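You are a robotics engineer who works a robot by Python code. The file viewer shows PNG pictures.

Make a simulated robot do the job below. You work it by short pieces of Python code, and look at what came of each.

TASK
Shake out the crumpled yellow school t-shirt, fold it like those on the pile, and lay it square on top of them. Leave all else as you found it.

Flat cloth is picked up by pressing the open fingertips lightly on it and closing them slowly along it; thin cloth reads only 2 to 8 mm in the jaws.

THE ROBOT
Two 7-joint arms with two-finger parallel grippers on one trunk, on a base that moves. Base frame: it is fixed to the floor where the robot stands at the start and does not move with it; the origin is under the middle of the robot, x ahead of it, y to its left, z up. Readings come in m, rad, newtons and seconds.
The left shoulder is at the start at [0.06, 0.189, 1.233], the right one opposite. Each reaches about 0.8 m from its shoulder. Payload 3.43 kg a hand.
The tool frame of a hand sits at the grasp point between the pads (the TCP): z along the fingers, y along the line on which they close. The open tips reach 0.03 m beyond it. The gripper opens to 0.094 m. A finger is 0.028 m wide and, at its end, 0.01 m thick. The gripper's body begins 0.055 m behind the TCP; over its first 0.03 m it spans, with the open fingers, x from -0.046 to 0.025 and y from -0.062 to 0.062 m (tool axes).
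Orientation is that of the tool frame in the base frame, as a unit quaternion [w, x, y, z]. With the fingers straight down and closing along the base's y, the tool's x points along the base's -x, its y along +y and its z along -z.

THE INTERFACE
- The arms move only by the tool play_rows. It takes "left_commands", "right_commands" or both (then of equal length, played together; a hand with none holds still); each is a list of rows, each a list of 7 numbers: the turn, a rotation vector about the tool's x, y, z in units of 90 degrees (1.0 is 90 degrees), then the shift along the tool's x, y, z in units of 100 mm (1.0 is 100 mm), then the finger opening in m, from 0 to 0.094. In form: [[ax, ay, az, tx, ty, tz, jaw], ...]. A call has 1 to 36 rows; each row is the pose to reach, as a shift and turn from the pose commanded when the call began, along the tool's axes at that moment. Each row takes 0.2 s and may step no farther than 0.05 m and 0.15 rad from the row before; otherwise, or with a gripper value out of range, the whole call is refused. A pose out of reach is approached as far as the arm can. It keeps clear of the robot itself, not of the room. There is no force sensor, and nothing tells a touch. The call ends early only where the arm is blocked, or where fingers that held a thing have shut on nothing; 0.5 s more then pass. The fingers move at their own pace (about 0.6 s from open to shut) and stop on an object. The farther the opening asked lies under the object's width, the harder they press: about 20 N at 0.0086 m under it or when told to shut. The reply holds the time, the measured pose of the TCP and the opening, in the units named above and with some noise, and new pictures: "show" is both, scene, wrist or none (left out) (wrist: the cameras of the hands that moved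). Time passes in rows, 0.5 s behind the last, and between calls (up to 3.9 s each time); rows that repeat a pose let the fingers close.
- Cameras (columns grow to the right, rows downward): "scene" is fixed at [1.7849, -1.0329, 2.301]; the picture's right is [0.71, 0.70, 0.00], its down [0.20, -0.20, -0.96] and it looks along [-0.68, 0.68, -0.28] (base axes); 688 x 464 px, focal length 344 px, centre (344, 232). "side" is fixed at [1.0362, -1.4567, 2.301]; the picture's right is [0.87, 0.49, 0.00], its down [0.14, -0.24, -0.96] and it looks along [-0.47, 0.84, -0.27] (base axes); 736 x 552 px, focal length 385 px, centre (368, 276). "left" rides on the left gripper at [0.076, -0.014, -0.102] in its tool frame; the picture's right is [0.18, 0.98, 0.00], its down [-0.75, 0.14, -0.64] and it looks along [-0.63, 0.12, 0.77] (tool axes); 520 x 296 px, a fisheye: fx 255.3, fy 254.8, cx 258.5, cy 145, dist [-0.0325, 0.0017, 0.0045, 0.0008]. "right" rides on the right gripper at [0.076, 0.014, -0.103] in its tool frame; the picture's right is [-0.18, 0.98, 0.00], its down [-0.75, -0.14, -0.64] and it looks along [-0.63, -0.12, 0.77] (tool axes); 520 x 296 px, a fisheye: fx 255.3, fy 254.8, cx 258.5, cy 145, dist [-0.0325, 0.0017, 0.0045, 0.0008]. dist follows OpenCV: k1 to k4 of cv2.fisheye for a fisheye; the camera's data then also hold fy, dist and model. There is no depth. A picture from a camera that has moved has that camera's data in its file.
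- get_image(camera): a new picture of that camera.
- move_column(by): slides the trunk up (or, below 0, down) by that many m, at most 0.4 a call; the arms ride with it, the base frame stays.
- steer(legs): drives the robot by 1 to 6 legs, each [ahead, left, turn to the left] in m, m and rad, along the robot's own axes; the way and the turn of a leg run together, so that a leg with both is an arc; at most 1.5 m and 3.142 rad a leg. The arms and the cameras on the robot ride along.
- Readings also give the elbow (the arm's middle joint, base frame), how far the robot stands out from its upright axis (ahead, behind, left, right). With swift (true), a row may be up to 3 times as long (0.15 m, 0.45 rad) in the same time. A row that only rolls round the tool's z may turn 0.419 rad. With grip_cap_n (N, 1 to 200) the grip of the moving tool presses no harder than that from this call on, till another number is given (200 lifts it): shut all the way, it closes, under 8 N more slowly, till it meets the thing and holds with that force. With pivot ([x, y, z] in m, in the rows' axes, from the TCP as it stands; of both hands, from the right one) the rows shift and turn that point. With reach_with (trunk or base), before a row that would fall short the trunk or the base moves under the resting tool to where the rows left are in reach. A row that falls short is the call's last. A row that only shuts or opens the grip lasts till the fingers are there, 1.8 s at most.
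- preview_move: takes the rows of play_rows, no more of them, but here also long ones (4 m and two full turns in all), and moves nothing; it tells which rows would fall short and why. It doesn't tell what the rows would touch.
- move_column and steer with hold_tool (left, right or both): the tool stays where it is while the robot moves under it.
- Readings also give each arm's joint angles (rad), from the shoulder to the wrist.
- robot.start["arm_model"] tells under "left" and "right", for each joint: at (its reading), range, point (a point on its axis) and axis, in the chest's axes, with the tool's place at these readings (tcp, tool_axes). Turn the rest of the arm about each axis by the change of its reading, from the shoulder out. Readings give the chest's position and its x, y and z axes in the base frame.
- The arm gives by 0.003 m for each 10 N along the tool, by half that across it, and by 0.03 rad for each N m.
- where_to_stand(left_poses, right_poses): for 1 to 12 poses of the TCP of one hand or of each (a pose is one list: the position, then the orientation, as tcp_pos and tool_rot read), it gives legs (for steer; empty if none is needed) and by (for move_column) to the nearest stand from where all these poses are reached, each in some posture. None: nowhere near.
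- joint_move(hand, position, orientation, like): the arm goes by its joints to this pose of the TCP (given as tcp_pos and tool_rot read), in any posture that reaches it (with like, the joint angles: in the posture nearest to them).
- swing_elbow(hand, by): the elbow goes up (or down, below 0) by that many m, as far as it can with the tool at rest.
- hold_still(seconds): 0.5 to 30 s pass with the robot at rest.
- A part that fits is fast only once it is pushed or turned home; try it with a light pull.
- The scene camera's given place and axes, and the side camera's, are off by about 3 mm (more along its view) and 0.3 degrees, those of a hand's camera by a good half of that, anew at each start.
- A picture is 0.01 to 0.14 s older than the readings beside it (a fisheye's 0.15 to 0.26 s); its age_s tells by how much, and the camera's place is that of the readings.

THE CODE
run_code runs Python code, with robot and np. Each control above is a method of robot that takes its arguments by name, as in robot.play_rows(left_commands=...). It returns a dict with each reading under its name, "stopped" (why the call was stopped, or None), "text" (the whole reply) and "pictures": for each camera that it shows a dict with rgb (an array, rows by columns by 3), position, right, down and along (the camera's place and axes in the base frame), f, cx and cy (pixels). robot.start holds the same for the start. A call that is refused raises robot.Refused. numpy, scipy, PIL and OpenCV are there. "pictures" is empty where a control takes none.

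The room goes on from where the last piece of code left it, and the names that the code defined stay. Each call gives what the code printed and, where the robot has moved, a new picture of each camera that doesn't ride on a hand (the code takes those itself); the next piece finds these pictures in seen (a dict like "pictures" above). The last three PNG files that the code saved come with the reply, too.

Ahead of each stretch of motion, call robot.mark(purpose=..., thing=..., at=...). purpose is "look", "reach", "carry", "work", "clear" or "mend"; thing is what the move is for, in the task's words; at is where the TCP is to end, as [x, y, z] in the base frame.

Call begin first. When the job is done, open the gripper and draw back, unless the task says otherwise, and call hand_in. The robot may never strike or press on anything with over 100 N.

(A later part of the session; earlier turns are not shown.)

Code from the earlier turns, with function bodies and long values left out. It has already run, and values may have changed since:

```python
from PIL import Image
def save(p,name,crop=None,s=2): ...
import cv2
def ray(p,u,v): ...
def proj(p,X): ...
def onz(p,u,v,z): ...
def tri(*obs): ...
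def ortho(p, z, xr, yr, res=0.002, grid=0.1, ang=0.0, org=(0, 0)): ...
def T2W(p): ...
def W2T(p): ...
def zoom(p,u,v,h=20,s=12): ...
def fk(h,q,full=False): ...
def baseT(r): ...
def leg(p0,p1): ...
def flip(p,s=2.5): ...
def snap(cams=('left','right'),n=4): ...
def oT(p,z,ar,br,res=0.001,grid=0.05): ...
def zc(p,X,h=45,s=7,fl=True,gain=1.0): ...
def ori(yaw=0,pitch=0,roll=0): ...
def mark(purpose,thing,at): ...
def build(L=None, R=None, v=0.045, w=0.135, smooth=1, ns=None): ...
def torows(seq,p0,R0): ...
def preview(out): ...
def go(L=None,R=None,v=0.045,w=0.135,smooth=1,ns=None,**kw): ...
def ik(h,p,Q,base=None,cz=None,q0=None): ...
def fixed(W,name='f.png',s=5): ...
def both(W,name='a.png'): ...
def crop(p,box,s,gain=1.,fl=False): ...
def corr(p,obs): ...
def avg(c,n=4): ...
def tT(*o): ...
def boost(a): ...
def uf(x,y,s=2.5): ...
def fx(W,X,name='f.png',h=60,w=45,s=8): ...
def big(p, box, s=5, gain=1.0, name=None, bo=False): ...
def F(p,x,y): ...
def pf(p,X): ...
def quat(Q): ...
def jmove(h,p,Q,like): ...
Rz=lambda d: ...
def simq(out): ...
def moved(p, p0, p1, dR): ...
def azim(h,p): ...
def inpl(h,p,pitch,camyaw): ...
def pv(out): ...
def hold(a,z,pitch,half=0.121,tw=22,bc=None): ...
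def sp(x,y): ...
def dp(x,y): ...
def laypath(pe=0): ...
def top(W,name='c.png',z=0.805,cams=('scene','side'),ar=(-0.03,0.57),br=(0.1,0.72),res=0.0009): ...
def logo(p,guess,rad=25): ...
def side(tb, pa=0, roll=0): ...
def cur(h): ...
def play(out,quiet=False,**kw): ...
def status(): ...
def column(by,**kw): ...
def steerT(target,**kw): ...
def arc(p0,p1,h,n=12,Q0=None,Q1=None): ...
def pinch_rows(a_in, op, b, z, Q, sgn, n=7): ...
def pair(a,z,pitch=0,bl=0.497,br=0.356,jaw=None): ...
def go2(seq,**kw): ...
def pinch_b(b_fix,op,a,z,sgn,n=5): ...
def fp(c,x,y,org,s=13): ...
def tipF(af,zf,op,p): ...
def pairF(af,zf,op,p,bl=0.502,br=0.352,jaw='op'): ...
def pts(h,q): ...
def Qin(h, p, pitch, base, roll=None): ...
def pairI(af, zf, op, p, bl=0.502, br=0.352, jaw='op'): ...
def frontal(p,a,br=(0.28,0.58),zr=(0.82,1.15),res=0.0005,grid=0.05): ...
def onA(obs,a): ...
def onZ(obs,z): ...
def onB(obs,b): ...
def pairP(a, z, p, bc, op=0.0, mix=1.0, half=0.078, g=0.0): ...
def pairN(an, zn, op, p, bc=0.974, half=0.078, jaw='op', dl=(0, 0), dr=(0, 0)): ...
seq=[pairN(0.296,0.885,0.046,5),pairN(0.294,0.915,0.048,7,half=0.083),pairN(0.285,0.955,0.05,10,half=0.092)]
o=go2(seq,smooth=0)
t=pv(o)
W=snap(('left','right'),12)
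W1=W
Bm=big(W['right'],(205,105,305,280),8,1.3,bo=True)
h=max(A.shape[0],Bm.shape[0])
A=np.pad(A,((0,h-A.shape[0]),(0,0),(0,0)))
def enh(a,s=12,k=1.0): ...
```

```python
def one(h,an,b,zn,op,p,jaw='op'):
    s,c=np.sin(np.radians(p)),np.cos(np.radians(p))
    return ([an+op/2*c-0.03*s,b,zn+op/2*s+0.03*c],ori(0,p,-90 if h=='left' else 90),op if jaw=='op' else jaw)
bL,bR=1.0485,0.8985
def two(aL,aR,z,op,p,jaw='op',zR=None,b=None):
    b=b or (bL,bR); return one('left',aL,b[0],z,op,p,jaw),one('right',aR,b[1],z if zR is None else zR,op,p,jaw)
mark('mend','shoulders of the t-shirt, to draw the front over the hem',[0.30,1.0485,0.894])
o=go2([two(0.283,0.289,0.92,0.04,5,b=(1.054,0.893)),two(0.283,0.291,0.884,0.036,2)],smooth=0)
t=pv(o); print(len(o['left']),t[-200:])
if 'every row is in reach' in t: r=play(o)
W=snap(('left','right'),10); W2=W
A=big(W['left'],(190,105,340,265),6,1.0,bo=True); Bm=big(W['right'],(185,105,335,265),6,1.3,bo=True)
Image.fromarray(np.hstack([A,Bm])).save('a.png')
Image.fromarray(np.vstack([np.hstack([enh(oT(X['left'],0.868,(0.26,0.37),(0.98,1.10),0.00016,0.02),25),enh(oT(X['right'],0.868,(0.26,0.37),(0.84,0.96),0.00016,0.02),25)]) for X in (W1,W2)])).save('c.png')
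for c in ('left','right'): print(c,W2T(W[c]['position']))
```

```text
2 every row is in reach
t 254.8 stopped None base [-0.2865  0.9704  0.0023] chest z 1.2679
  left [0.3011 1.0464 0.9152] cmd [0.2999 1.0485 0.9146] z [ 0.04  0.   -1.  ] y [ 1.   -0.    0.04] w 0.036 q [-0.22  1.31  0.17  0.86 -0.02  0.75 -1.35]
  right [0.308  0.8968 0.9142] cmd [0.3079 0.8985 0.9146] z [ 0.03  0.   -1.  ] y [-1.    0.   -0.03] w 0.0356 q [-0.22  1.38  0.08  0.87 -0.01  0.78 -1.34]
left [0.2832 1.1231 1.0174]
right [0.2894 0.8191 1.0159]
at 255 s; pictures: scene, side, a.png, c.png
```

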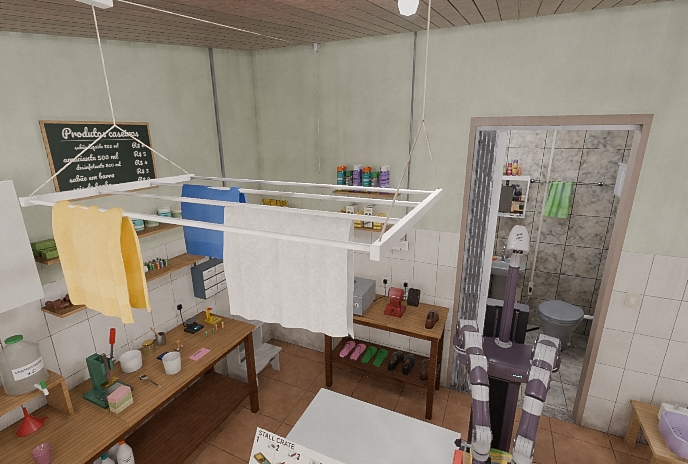

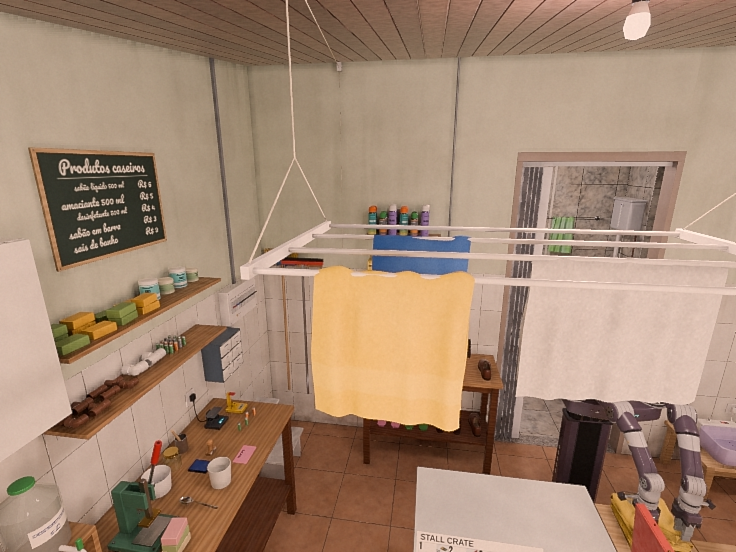

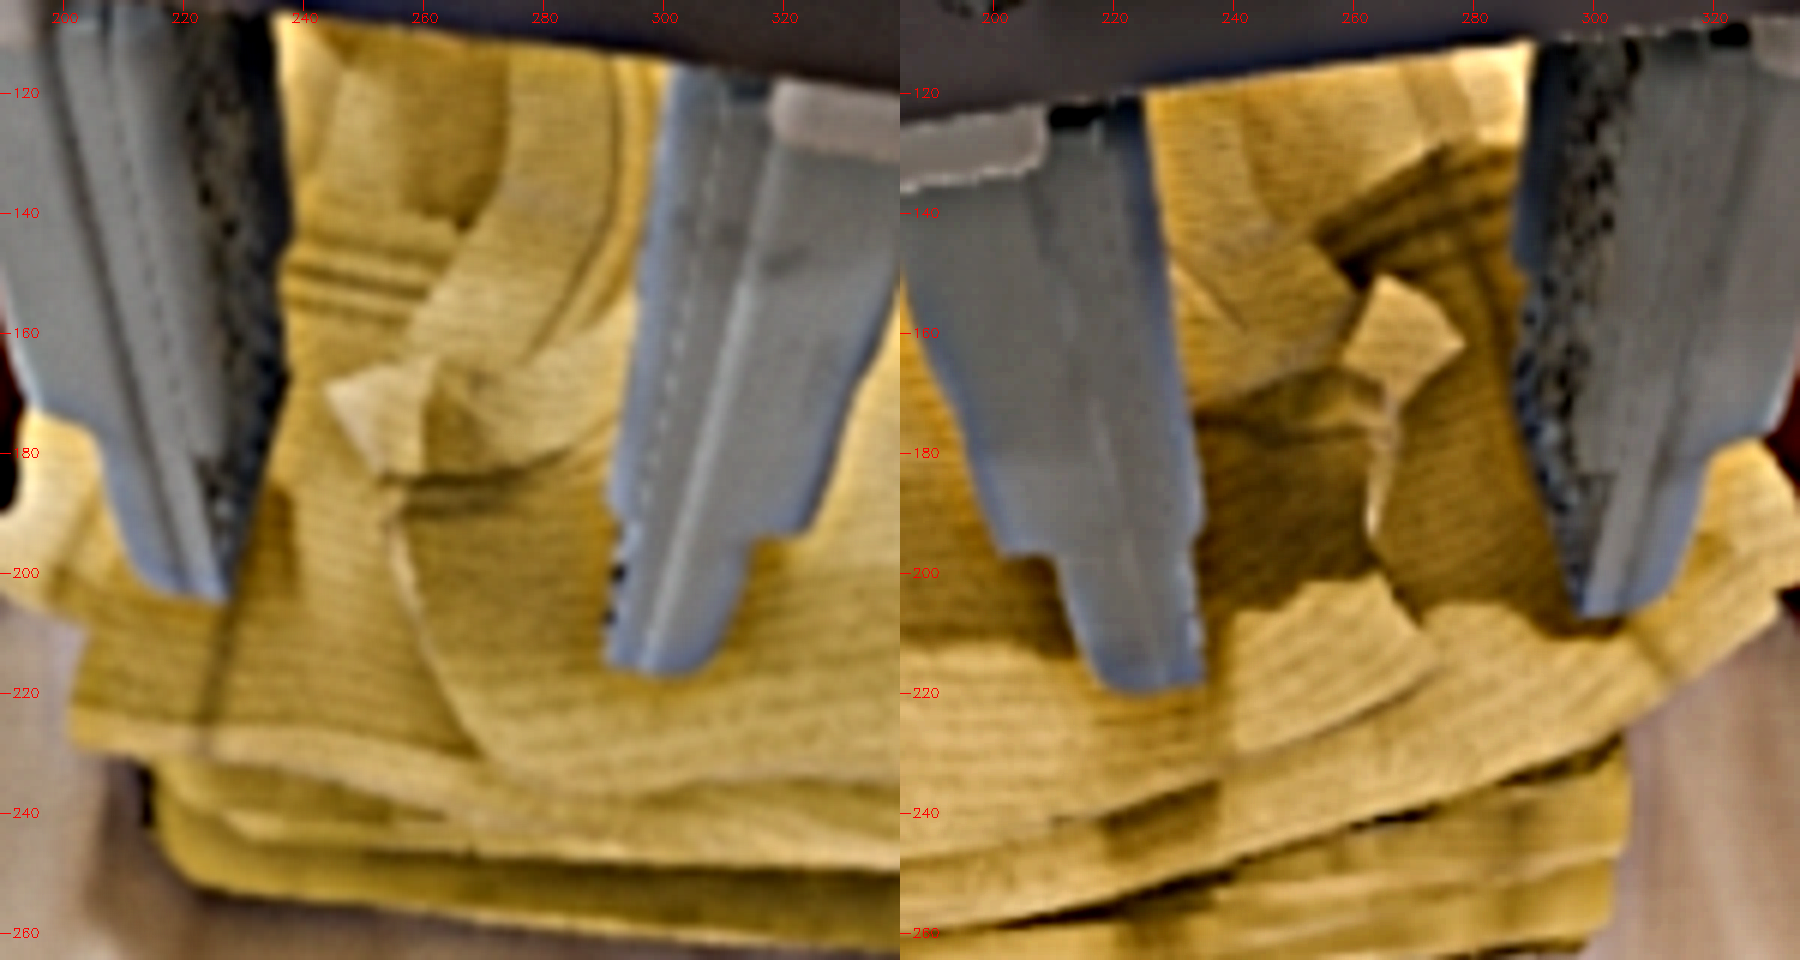

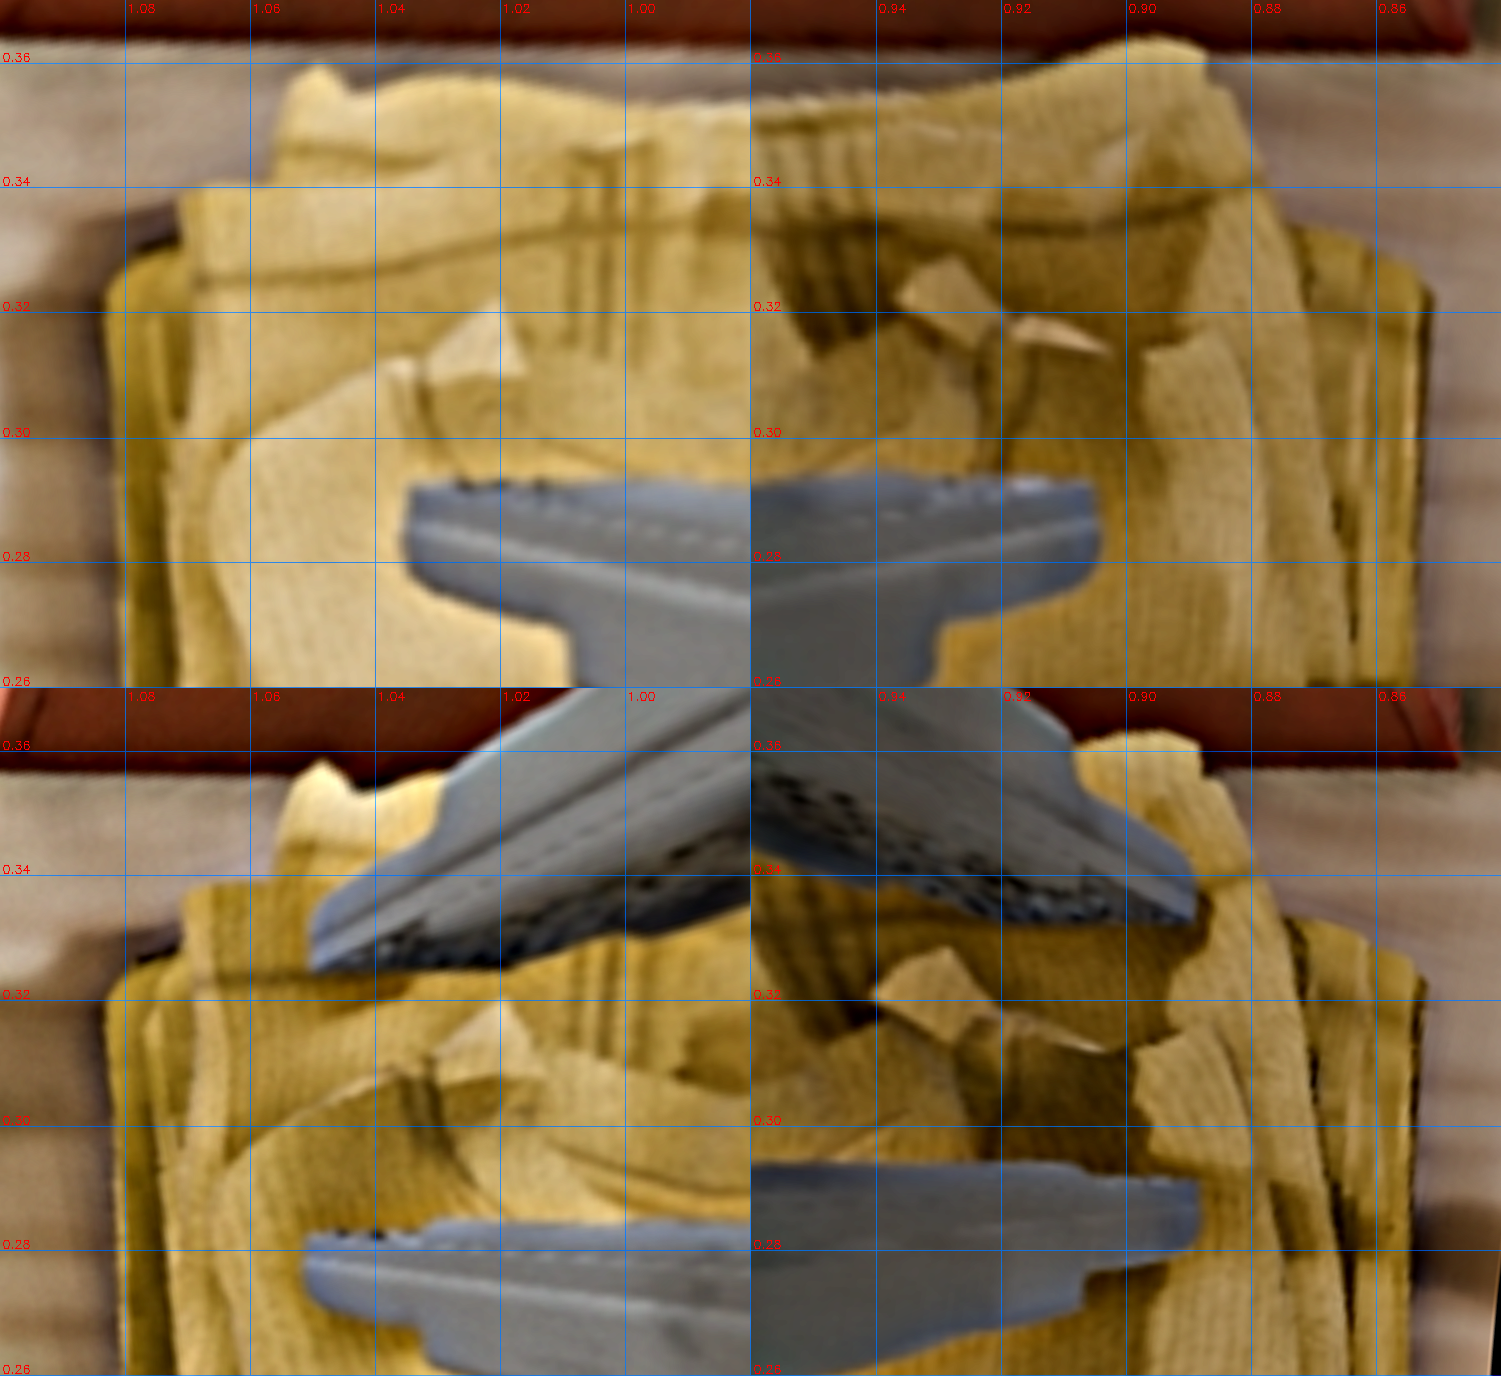

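```python
o=go2([two(0.282,0.290,0.875,0.036,2),two(0.282,0.290,0.866,0.036,2)],smooth=0)
r=play(o)
W=snap(('left','right'),10); W3=W
A=big(W['left'],(190,105,340,265),6,1.0,bo=True); Bm=big(W['right'],(185,105,335,265),6,1.3,bo=True)
Image.fromarray(np.hstack([A,Bm])).save('a.png')
Image.fromarray(np.vstack([np.hstack([enh(oT(X['left'],0.866,(0.26,0.37),(0.98,1.10),0.00016,0.02),25),enh(oT(X['right'],0.866,(0.26,0.37),(0.84,0.96),0.00016,0.02),25)]) for X in (W2,W3)])).save('c.png')
```

```text
t 255.7 stopped None base [-0.2865  0.9704  0.0023] chest z 1.2681
  left [0.3    1.0462 0.8981] cmd [0.2989 1.0485 0.8966] z [ 0.04  0.   -1.  ] y [ 1.   -0.    0.04] w 0.036 q [-0.22  1.37  0.16  0.82 -0.02  0.75 -1.35]
  right [0.3069 0.8967 0.8983] cmd [0.3069 0.8985 0.8966] z [ 0.04  0.   -1.  ] y [-1.    0.   -0.04] w 0.0352 q [-0.22  1.43  0.08  0.83 -0.01  0.77 -1.34]
at 256 s; pictures: scene, side, a.png, c.png
```

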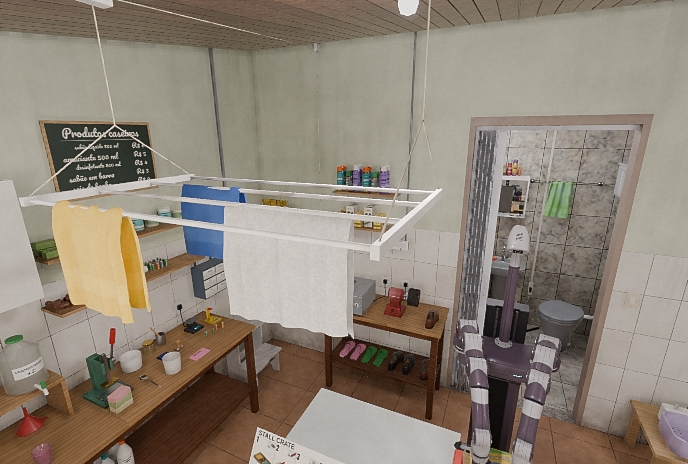

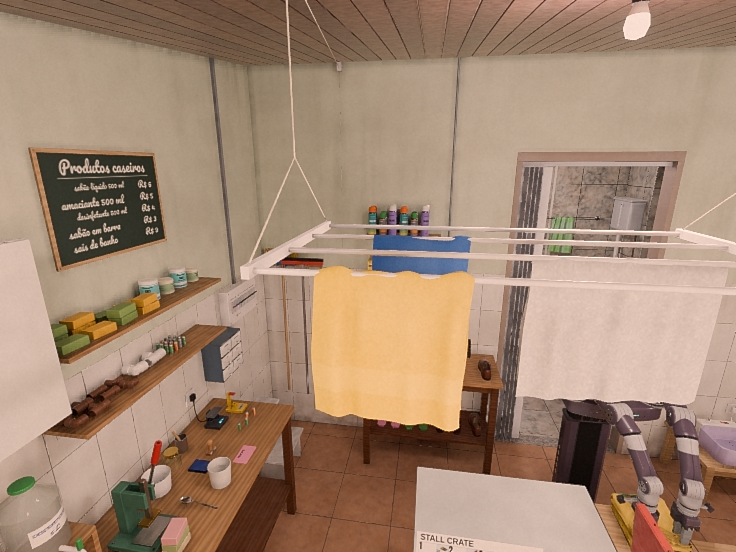

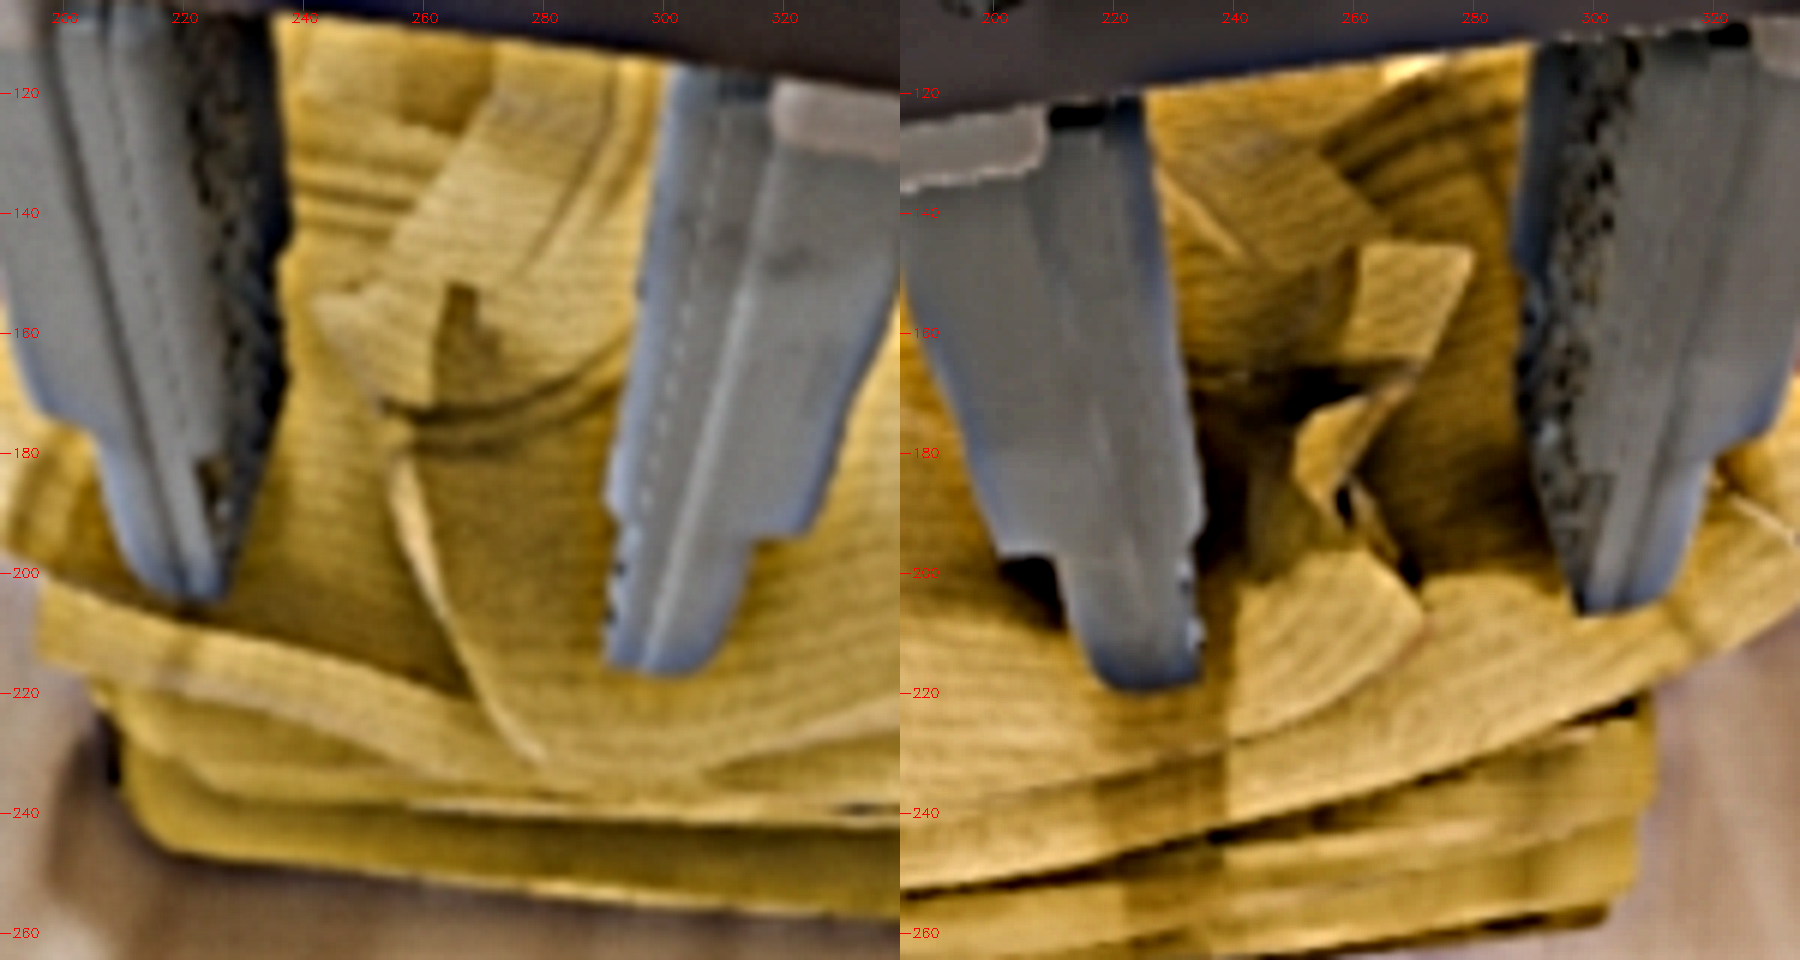

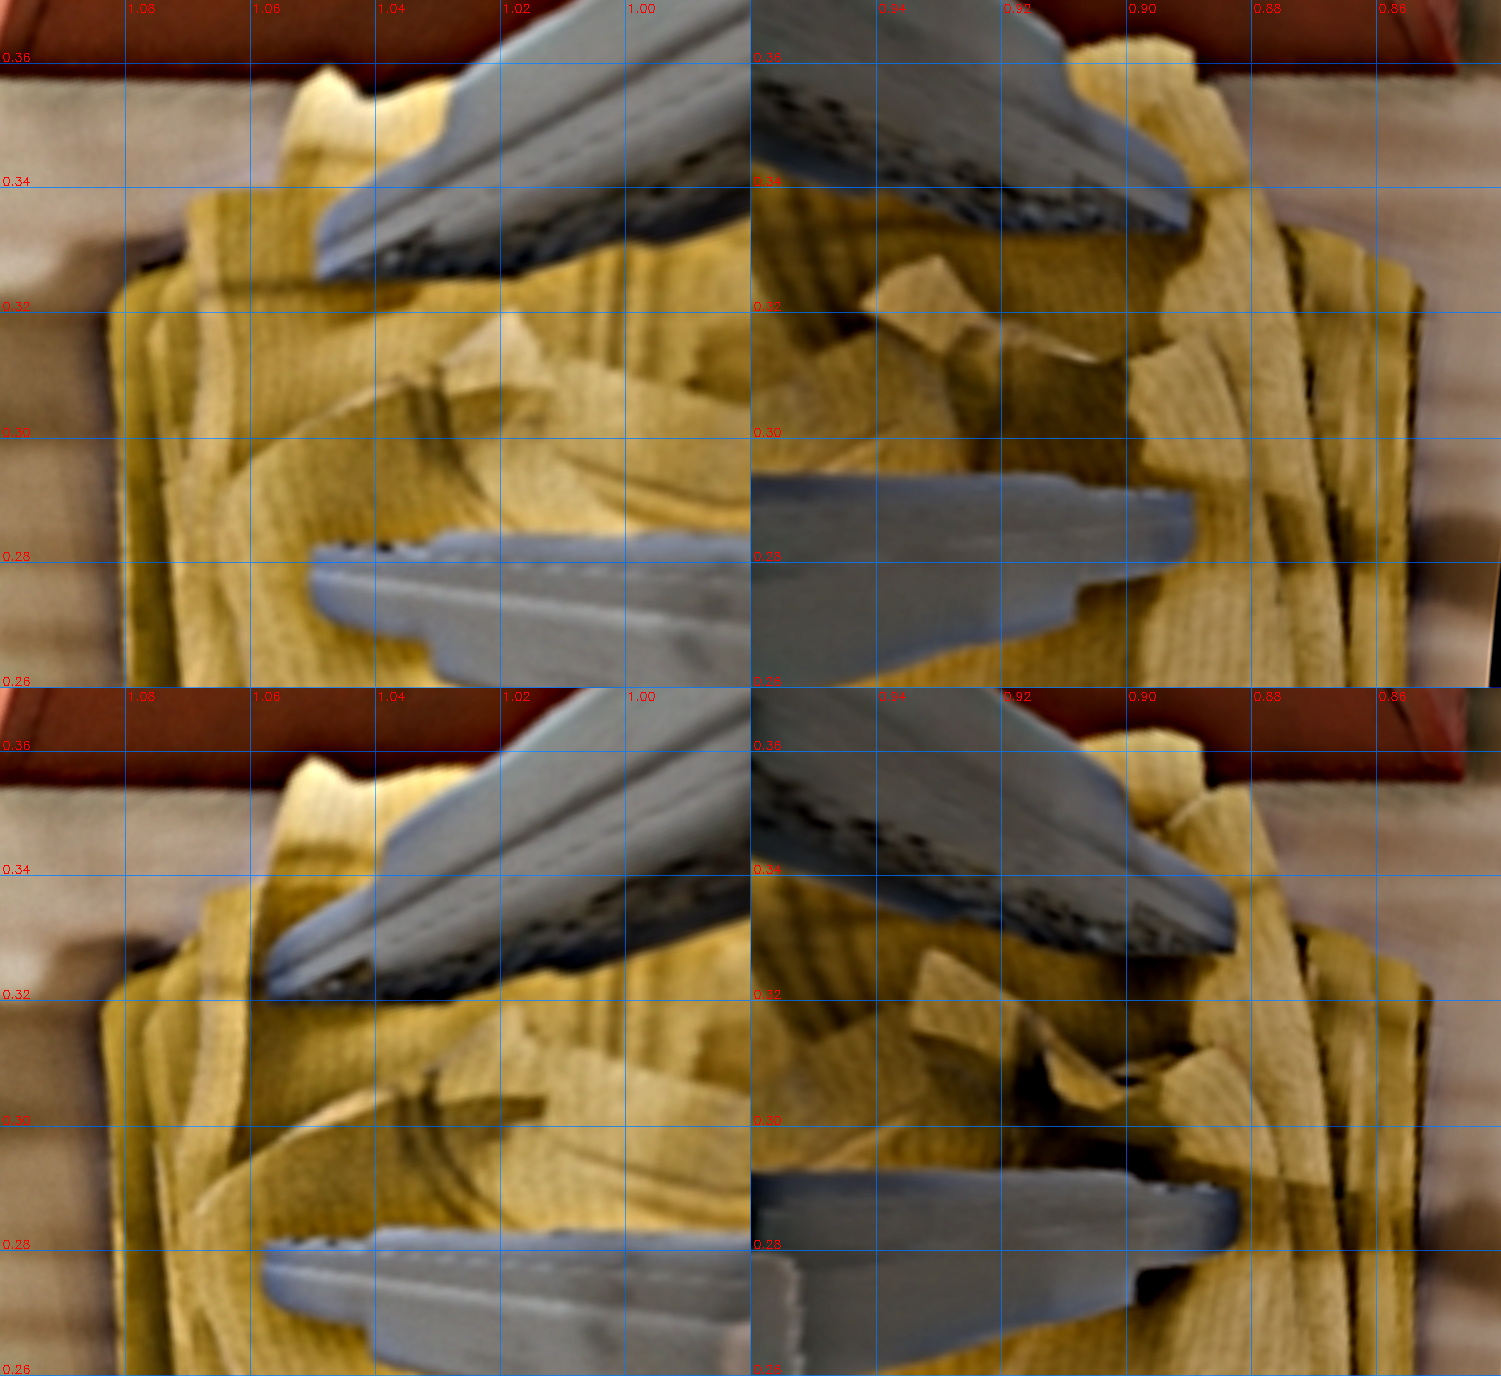

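```python
seq=[two(0.282+0.003*(1-op/0.036),0.290+0.003*(1-op/0.036),0.866,op,2) for op in (0.03,0.024,0.018,0.012)]+[two(0.285,0.293,0.8665,0.006,2,jaw=0.0)]*2
r=play(go2(seq,smooth=0))
W=snap(('left','right'),6)
A=big(W['left'],(170,105,340,265),5.5,1.0,bo=True); Bm=big(W['right'],(185,105,355,265),5.5,1.3,bo=True)
Image.fromarray(np.hstack([A,Bm])).save('a.png')
```

```text
t 257.1 stopped None base [-0.2865  0.9704  0.0023] chest z 1.2681
  left [0.2891 1.0467 0.8983] cmd [0.287  1.0485 0.8966] z [ 0.04 -0.   -1.  ] y [ 1.   -0.    0.04] w 0.0036 q [-0.22  1.31  0.21  0.9  -0.01  0.68 -1.35]
  right [0.2965 0.8972 0.8985] cmd [0.295  0.8985 0.8966] z [ 0.04  0.   -1.  ] y [-1.    0.   -0.04] w 0.0052 q [-0.22  1.37  0.12  0.91 -0.01  0.71 -1.34]
at 257 s; pictures: scene, side, a.png
```

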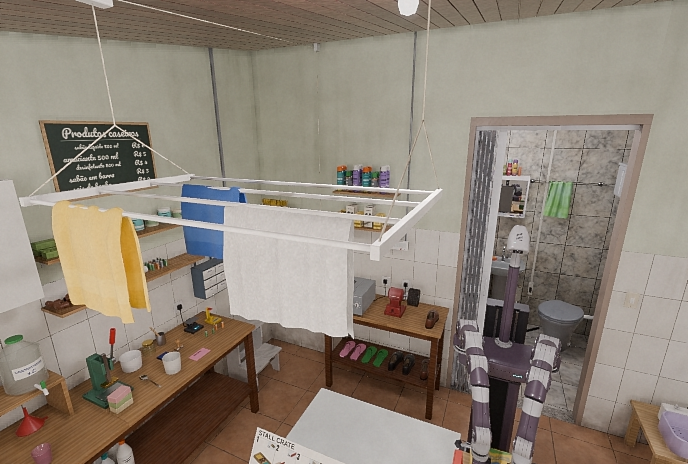

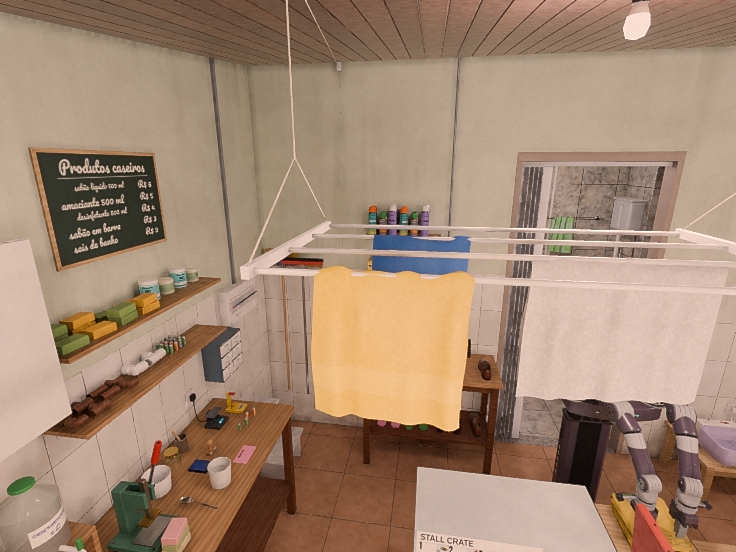

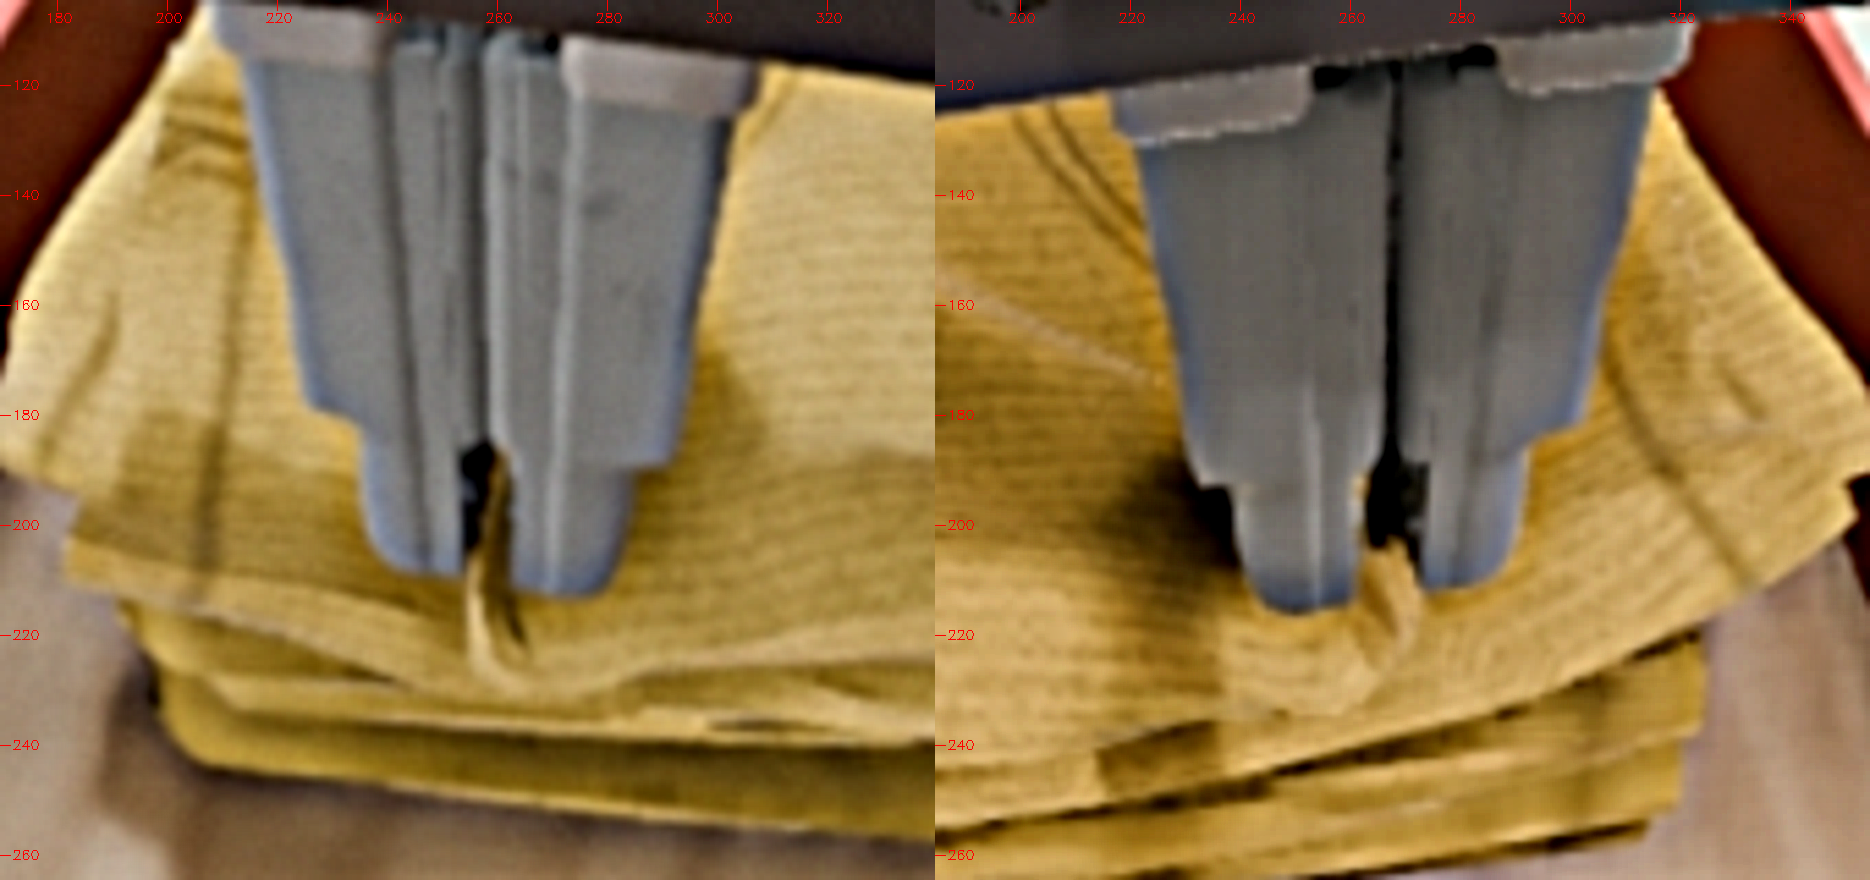

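```python
mark('work','front of the t-shirt, level with its hem',[0.327,1.0485,0.905])
seq=[two(0.286,0.293,0.885,0.005,3,jaw=0.0),two(0.292,0.297,0.908,0.005,5,jaw=0.0),two(0.304,0.307,0.917,0.005,7,jaw=0.0)]
o=go2(seq,smooth=0,v=0.02)
t=pv(o); print(len(o['left']),t[-200:])
if 'every row is in reach' in t: r=play(o)
W=snap(('left','right','scene','side'),5)
both(W,'a.png'); Image.open('a.png').resize((1040,1184),Image.BICUBIC).save('a.png')
top(W,'c.png',z=0.868,cams=('left','right'),ar=(0.07,0.42),br=(0.82,1.12),res=0.00035)
fx(W,[0.2,0.97,0.9],'f.png',h=45,w=45,s=10)
```

```text
4 every row is in reach
t 258.4 stopped None base [-0.2865  0.9704  0.0023] chest z 1.268
  left [0.3044 1.0467 0.9474] cmd [0.3028 1.0485 0.9471] z [ 0.12 -0.   -0.99] y [ 0.99 -0.    0.12] w 0.0032 q [-0.22  1.15  0.24  1.   -0.04  0.63 -1.33]
  right [0.3057 0.8966 0.9471] cmd [0.3058 0.8985 0.9471] z [ 0.12  0.   -0.99] y [-0.99  0.   -0.12] w 0.004 q [-0.22  1.19  0.16  1.04 -0.04  0.62 -1.31]
scene crop origin 450 417 scale 10
side crop origin 600 462 scale 10
at 259 s; pictures: scene, side, a.png, c.png, f.png
```

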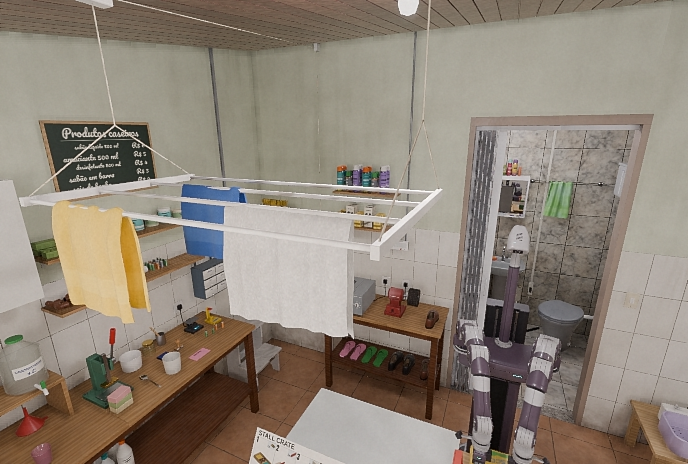

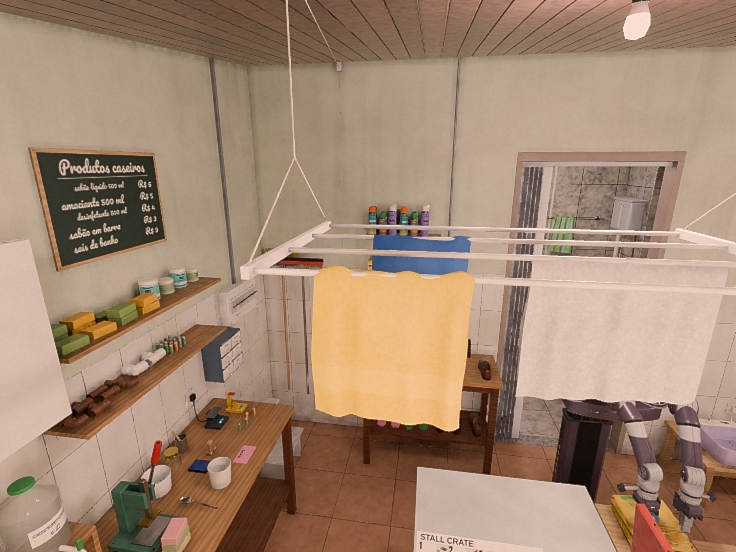

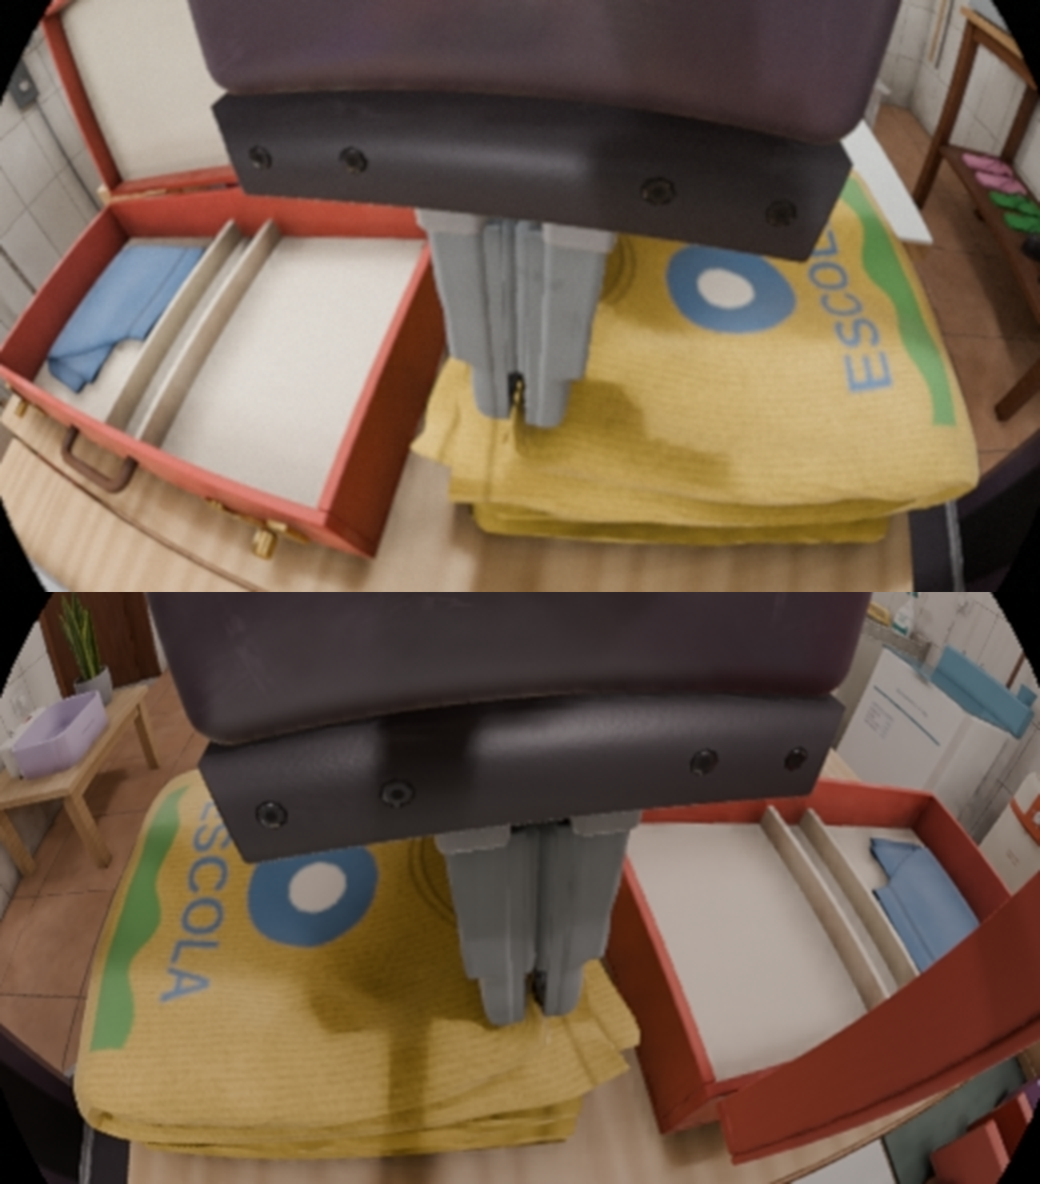

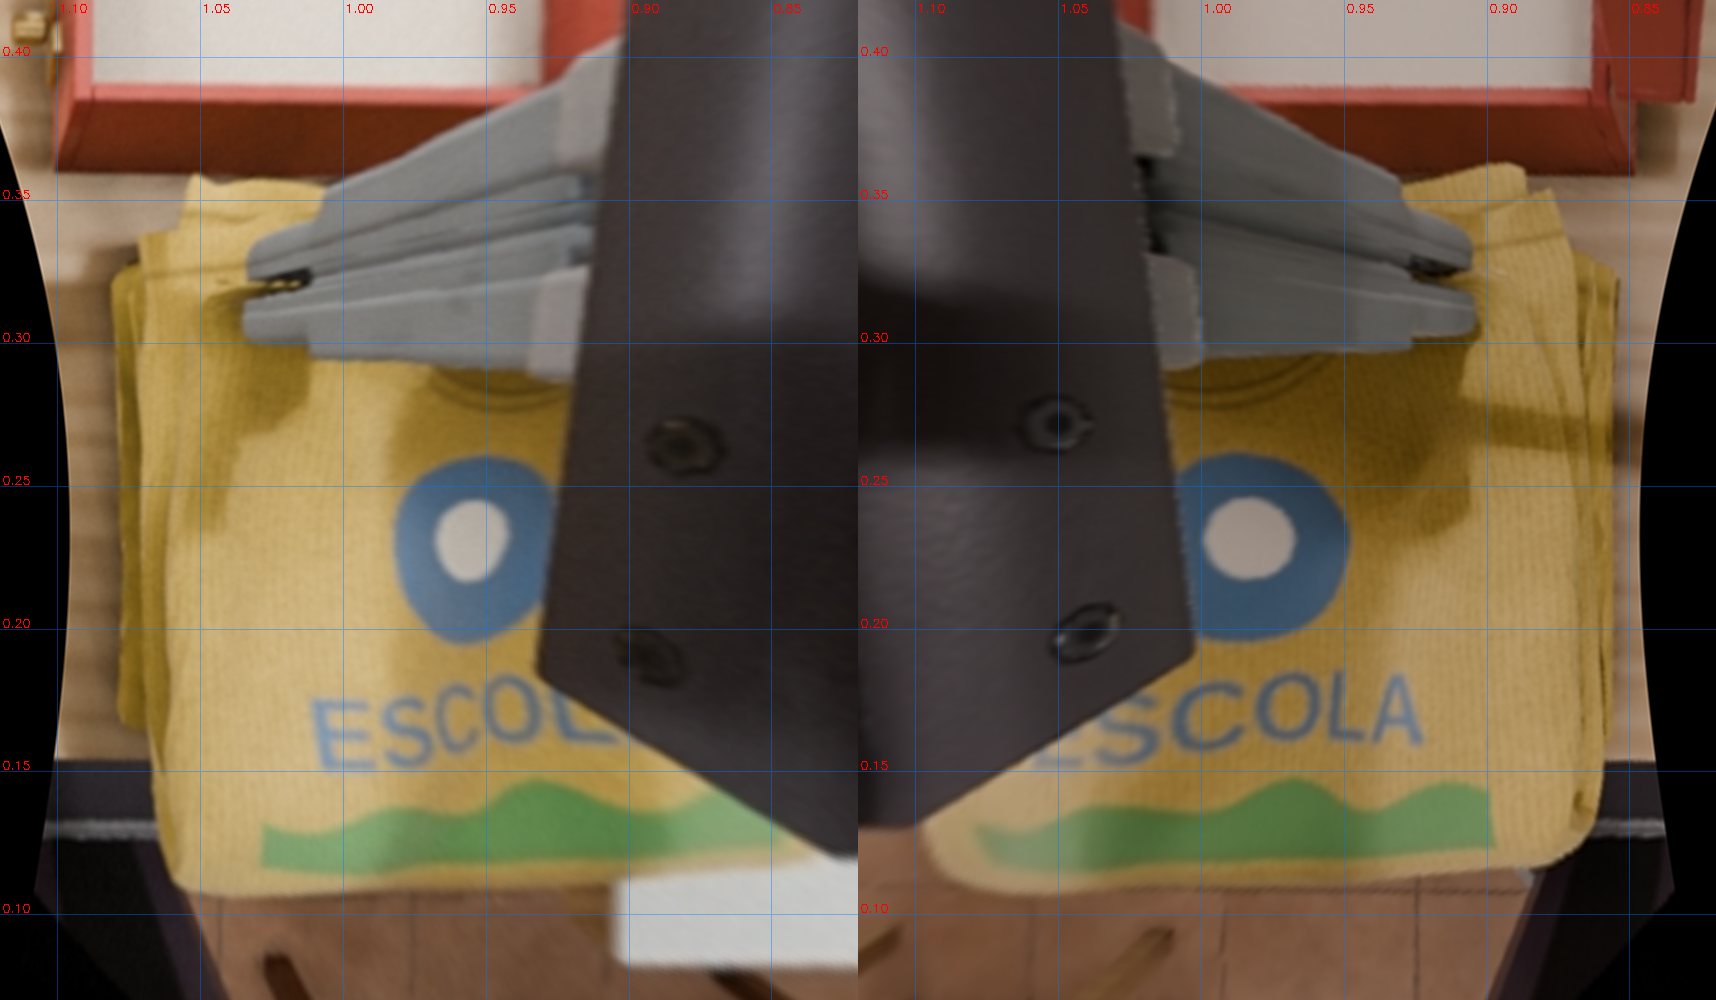

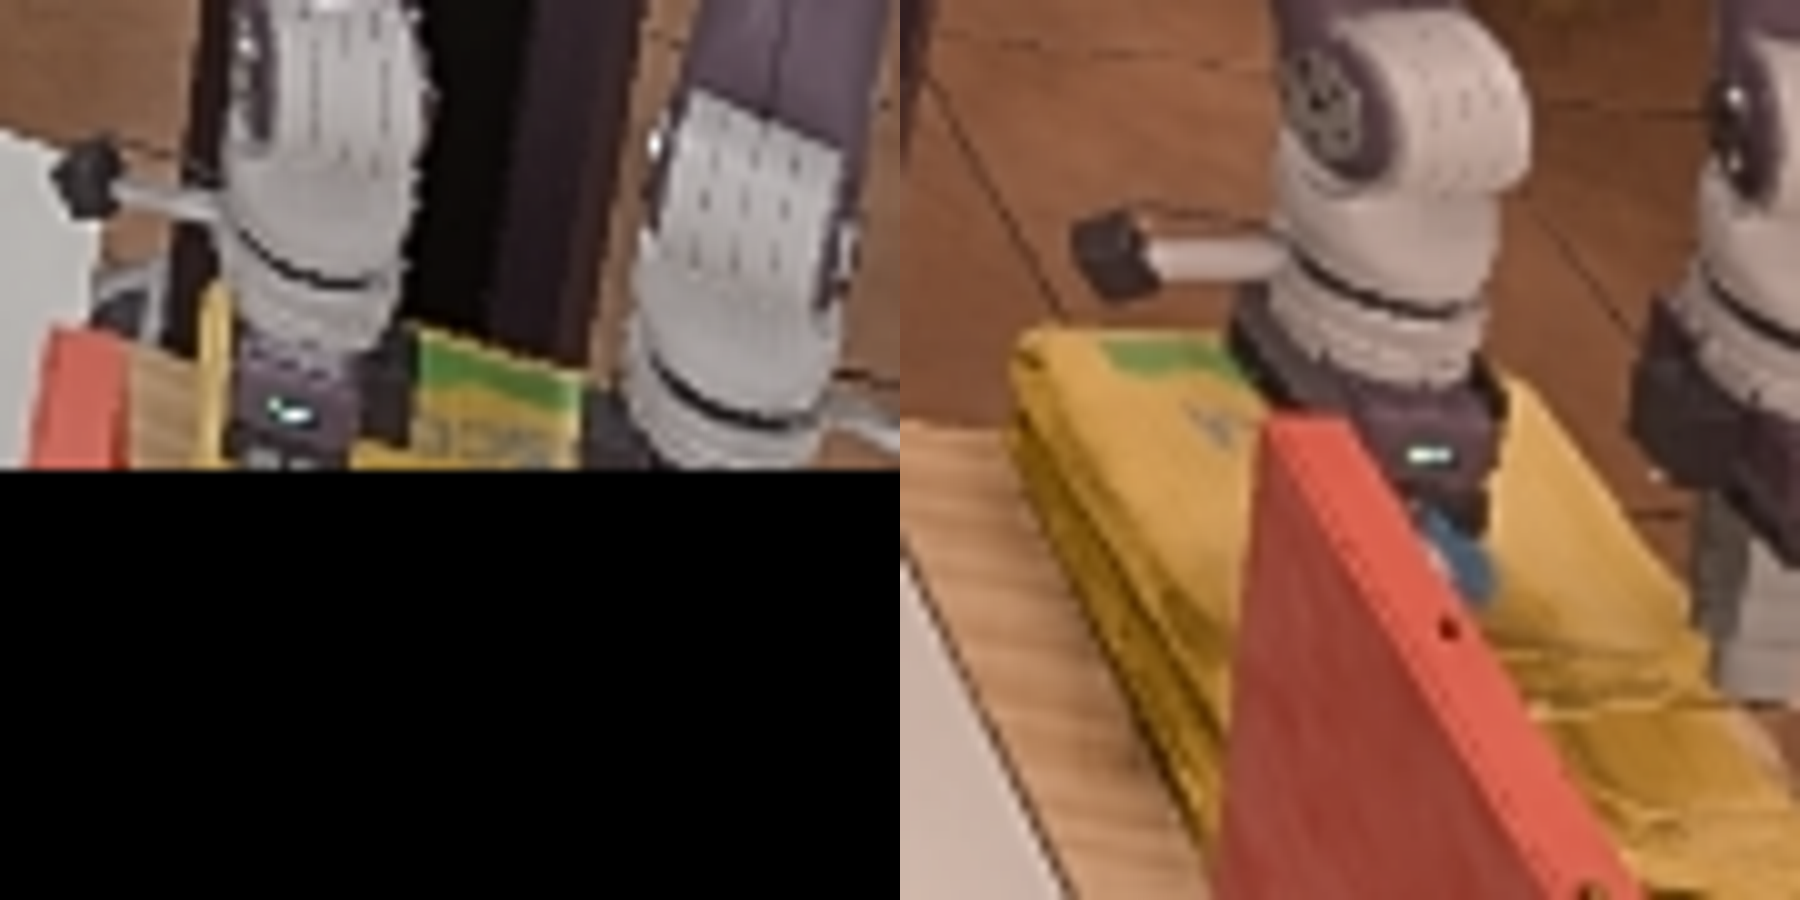

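```python
b2=(1.0495,0.898)
seq=[two(0.316,0.316,0.912,0.004,8,jaw=0.0,b=b2),two(0.325,0.323,0.895,0.004,9,jaw=0.0,b=b2),two(0.329,0.326,0.878,0.004,10,jaw=0.0,b=b2)]
o=go2(seq,smooth=0,v=0.02)
t=pv(o); print(len(o['left']),t[-200:])
if 'every row is in reach' in t: r=play(o)
W=snap(('left','right','scene','side'),5)
both(W,'a.png'); Image.open('a.png').resize((1040,1184),Image.BICUBIC).save('a.png')
top(W,'c.png',z=0.872,cams=('left','right'),ar=(0.07,0.42),br=(0.82,1.12),res=0.00035)
fx(W,[0.2,0.97,0.9],'f.png',h=45,w=45,s=10)
print(W2T(W['right']['position']))
```

```text
3 every row is in reach
t 260.0 stopped None base [-0.2865  0.9704  0.0023] chest z 1.2681
  left [0.3269 1.0471 0.9081] cmd [0.3258 1.0495 0.9079] z [ 0.17 -0.   -0.99] y [ 0.99 -0.    0.17] w 0.0032 q [-0.21  1.33  0.19  0.84 -0.06  0.61 -1.32]
  right [0.323  0.8963 0.9073] cmd [0.3228 0.898  0.9079] z [ 0.17  0.   -0.99] y [-0.99  0.   -0.17] w 0.004 q [-0.22  1.33  0.14  0.92 -0.07  0.57 -1.29]
scene crop origin 450 417 scale 10
side crop origin 600 462 scale 10
[0.2904 0.8187 1.0058]
at 260 s; pictures: scene, side, a.png, c.png, f.png
```

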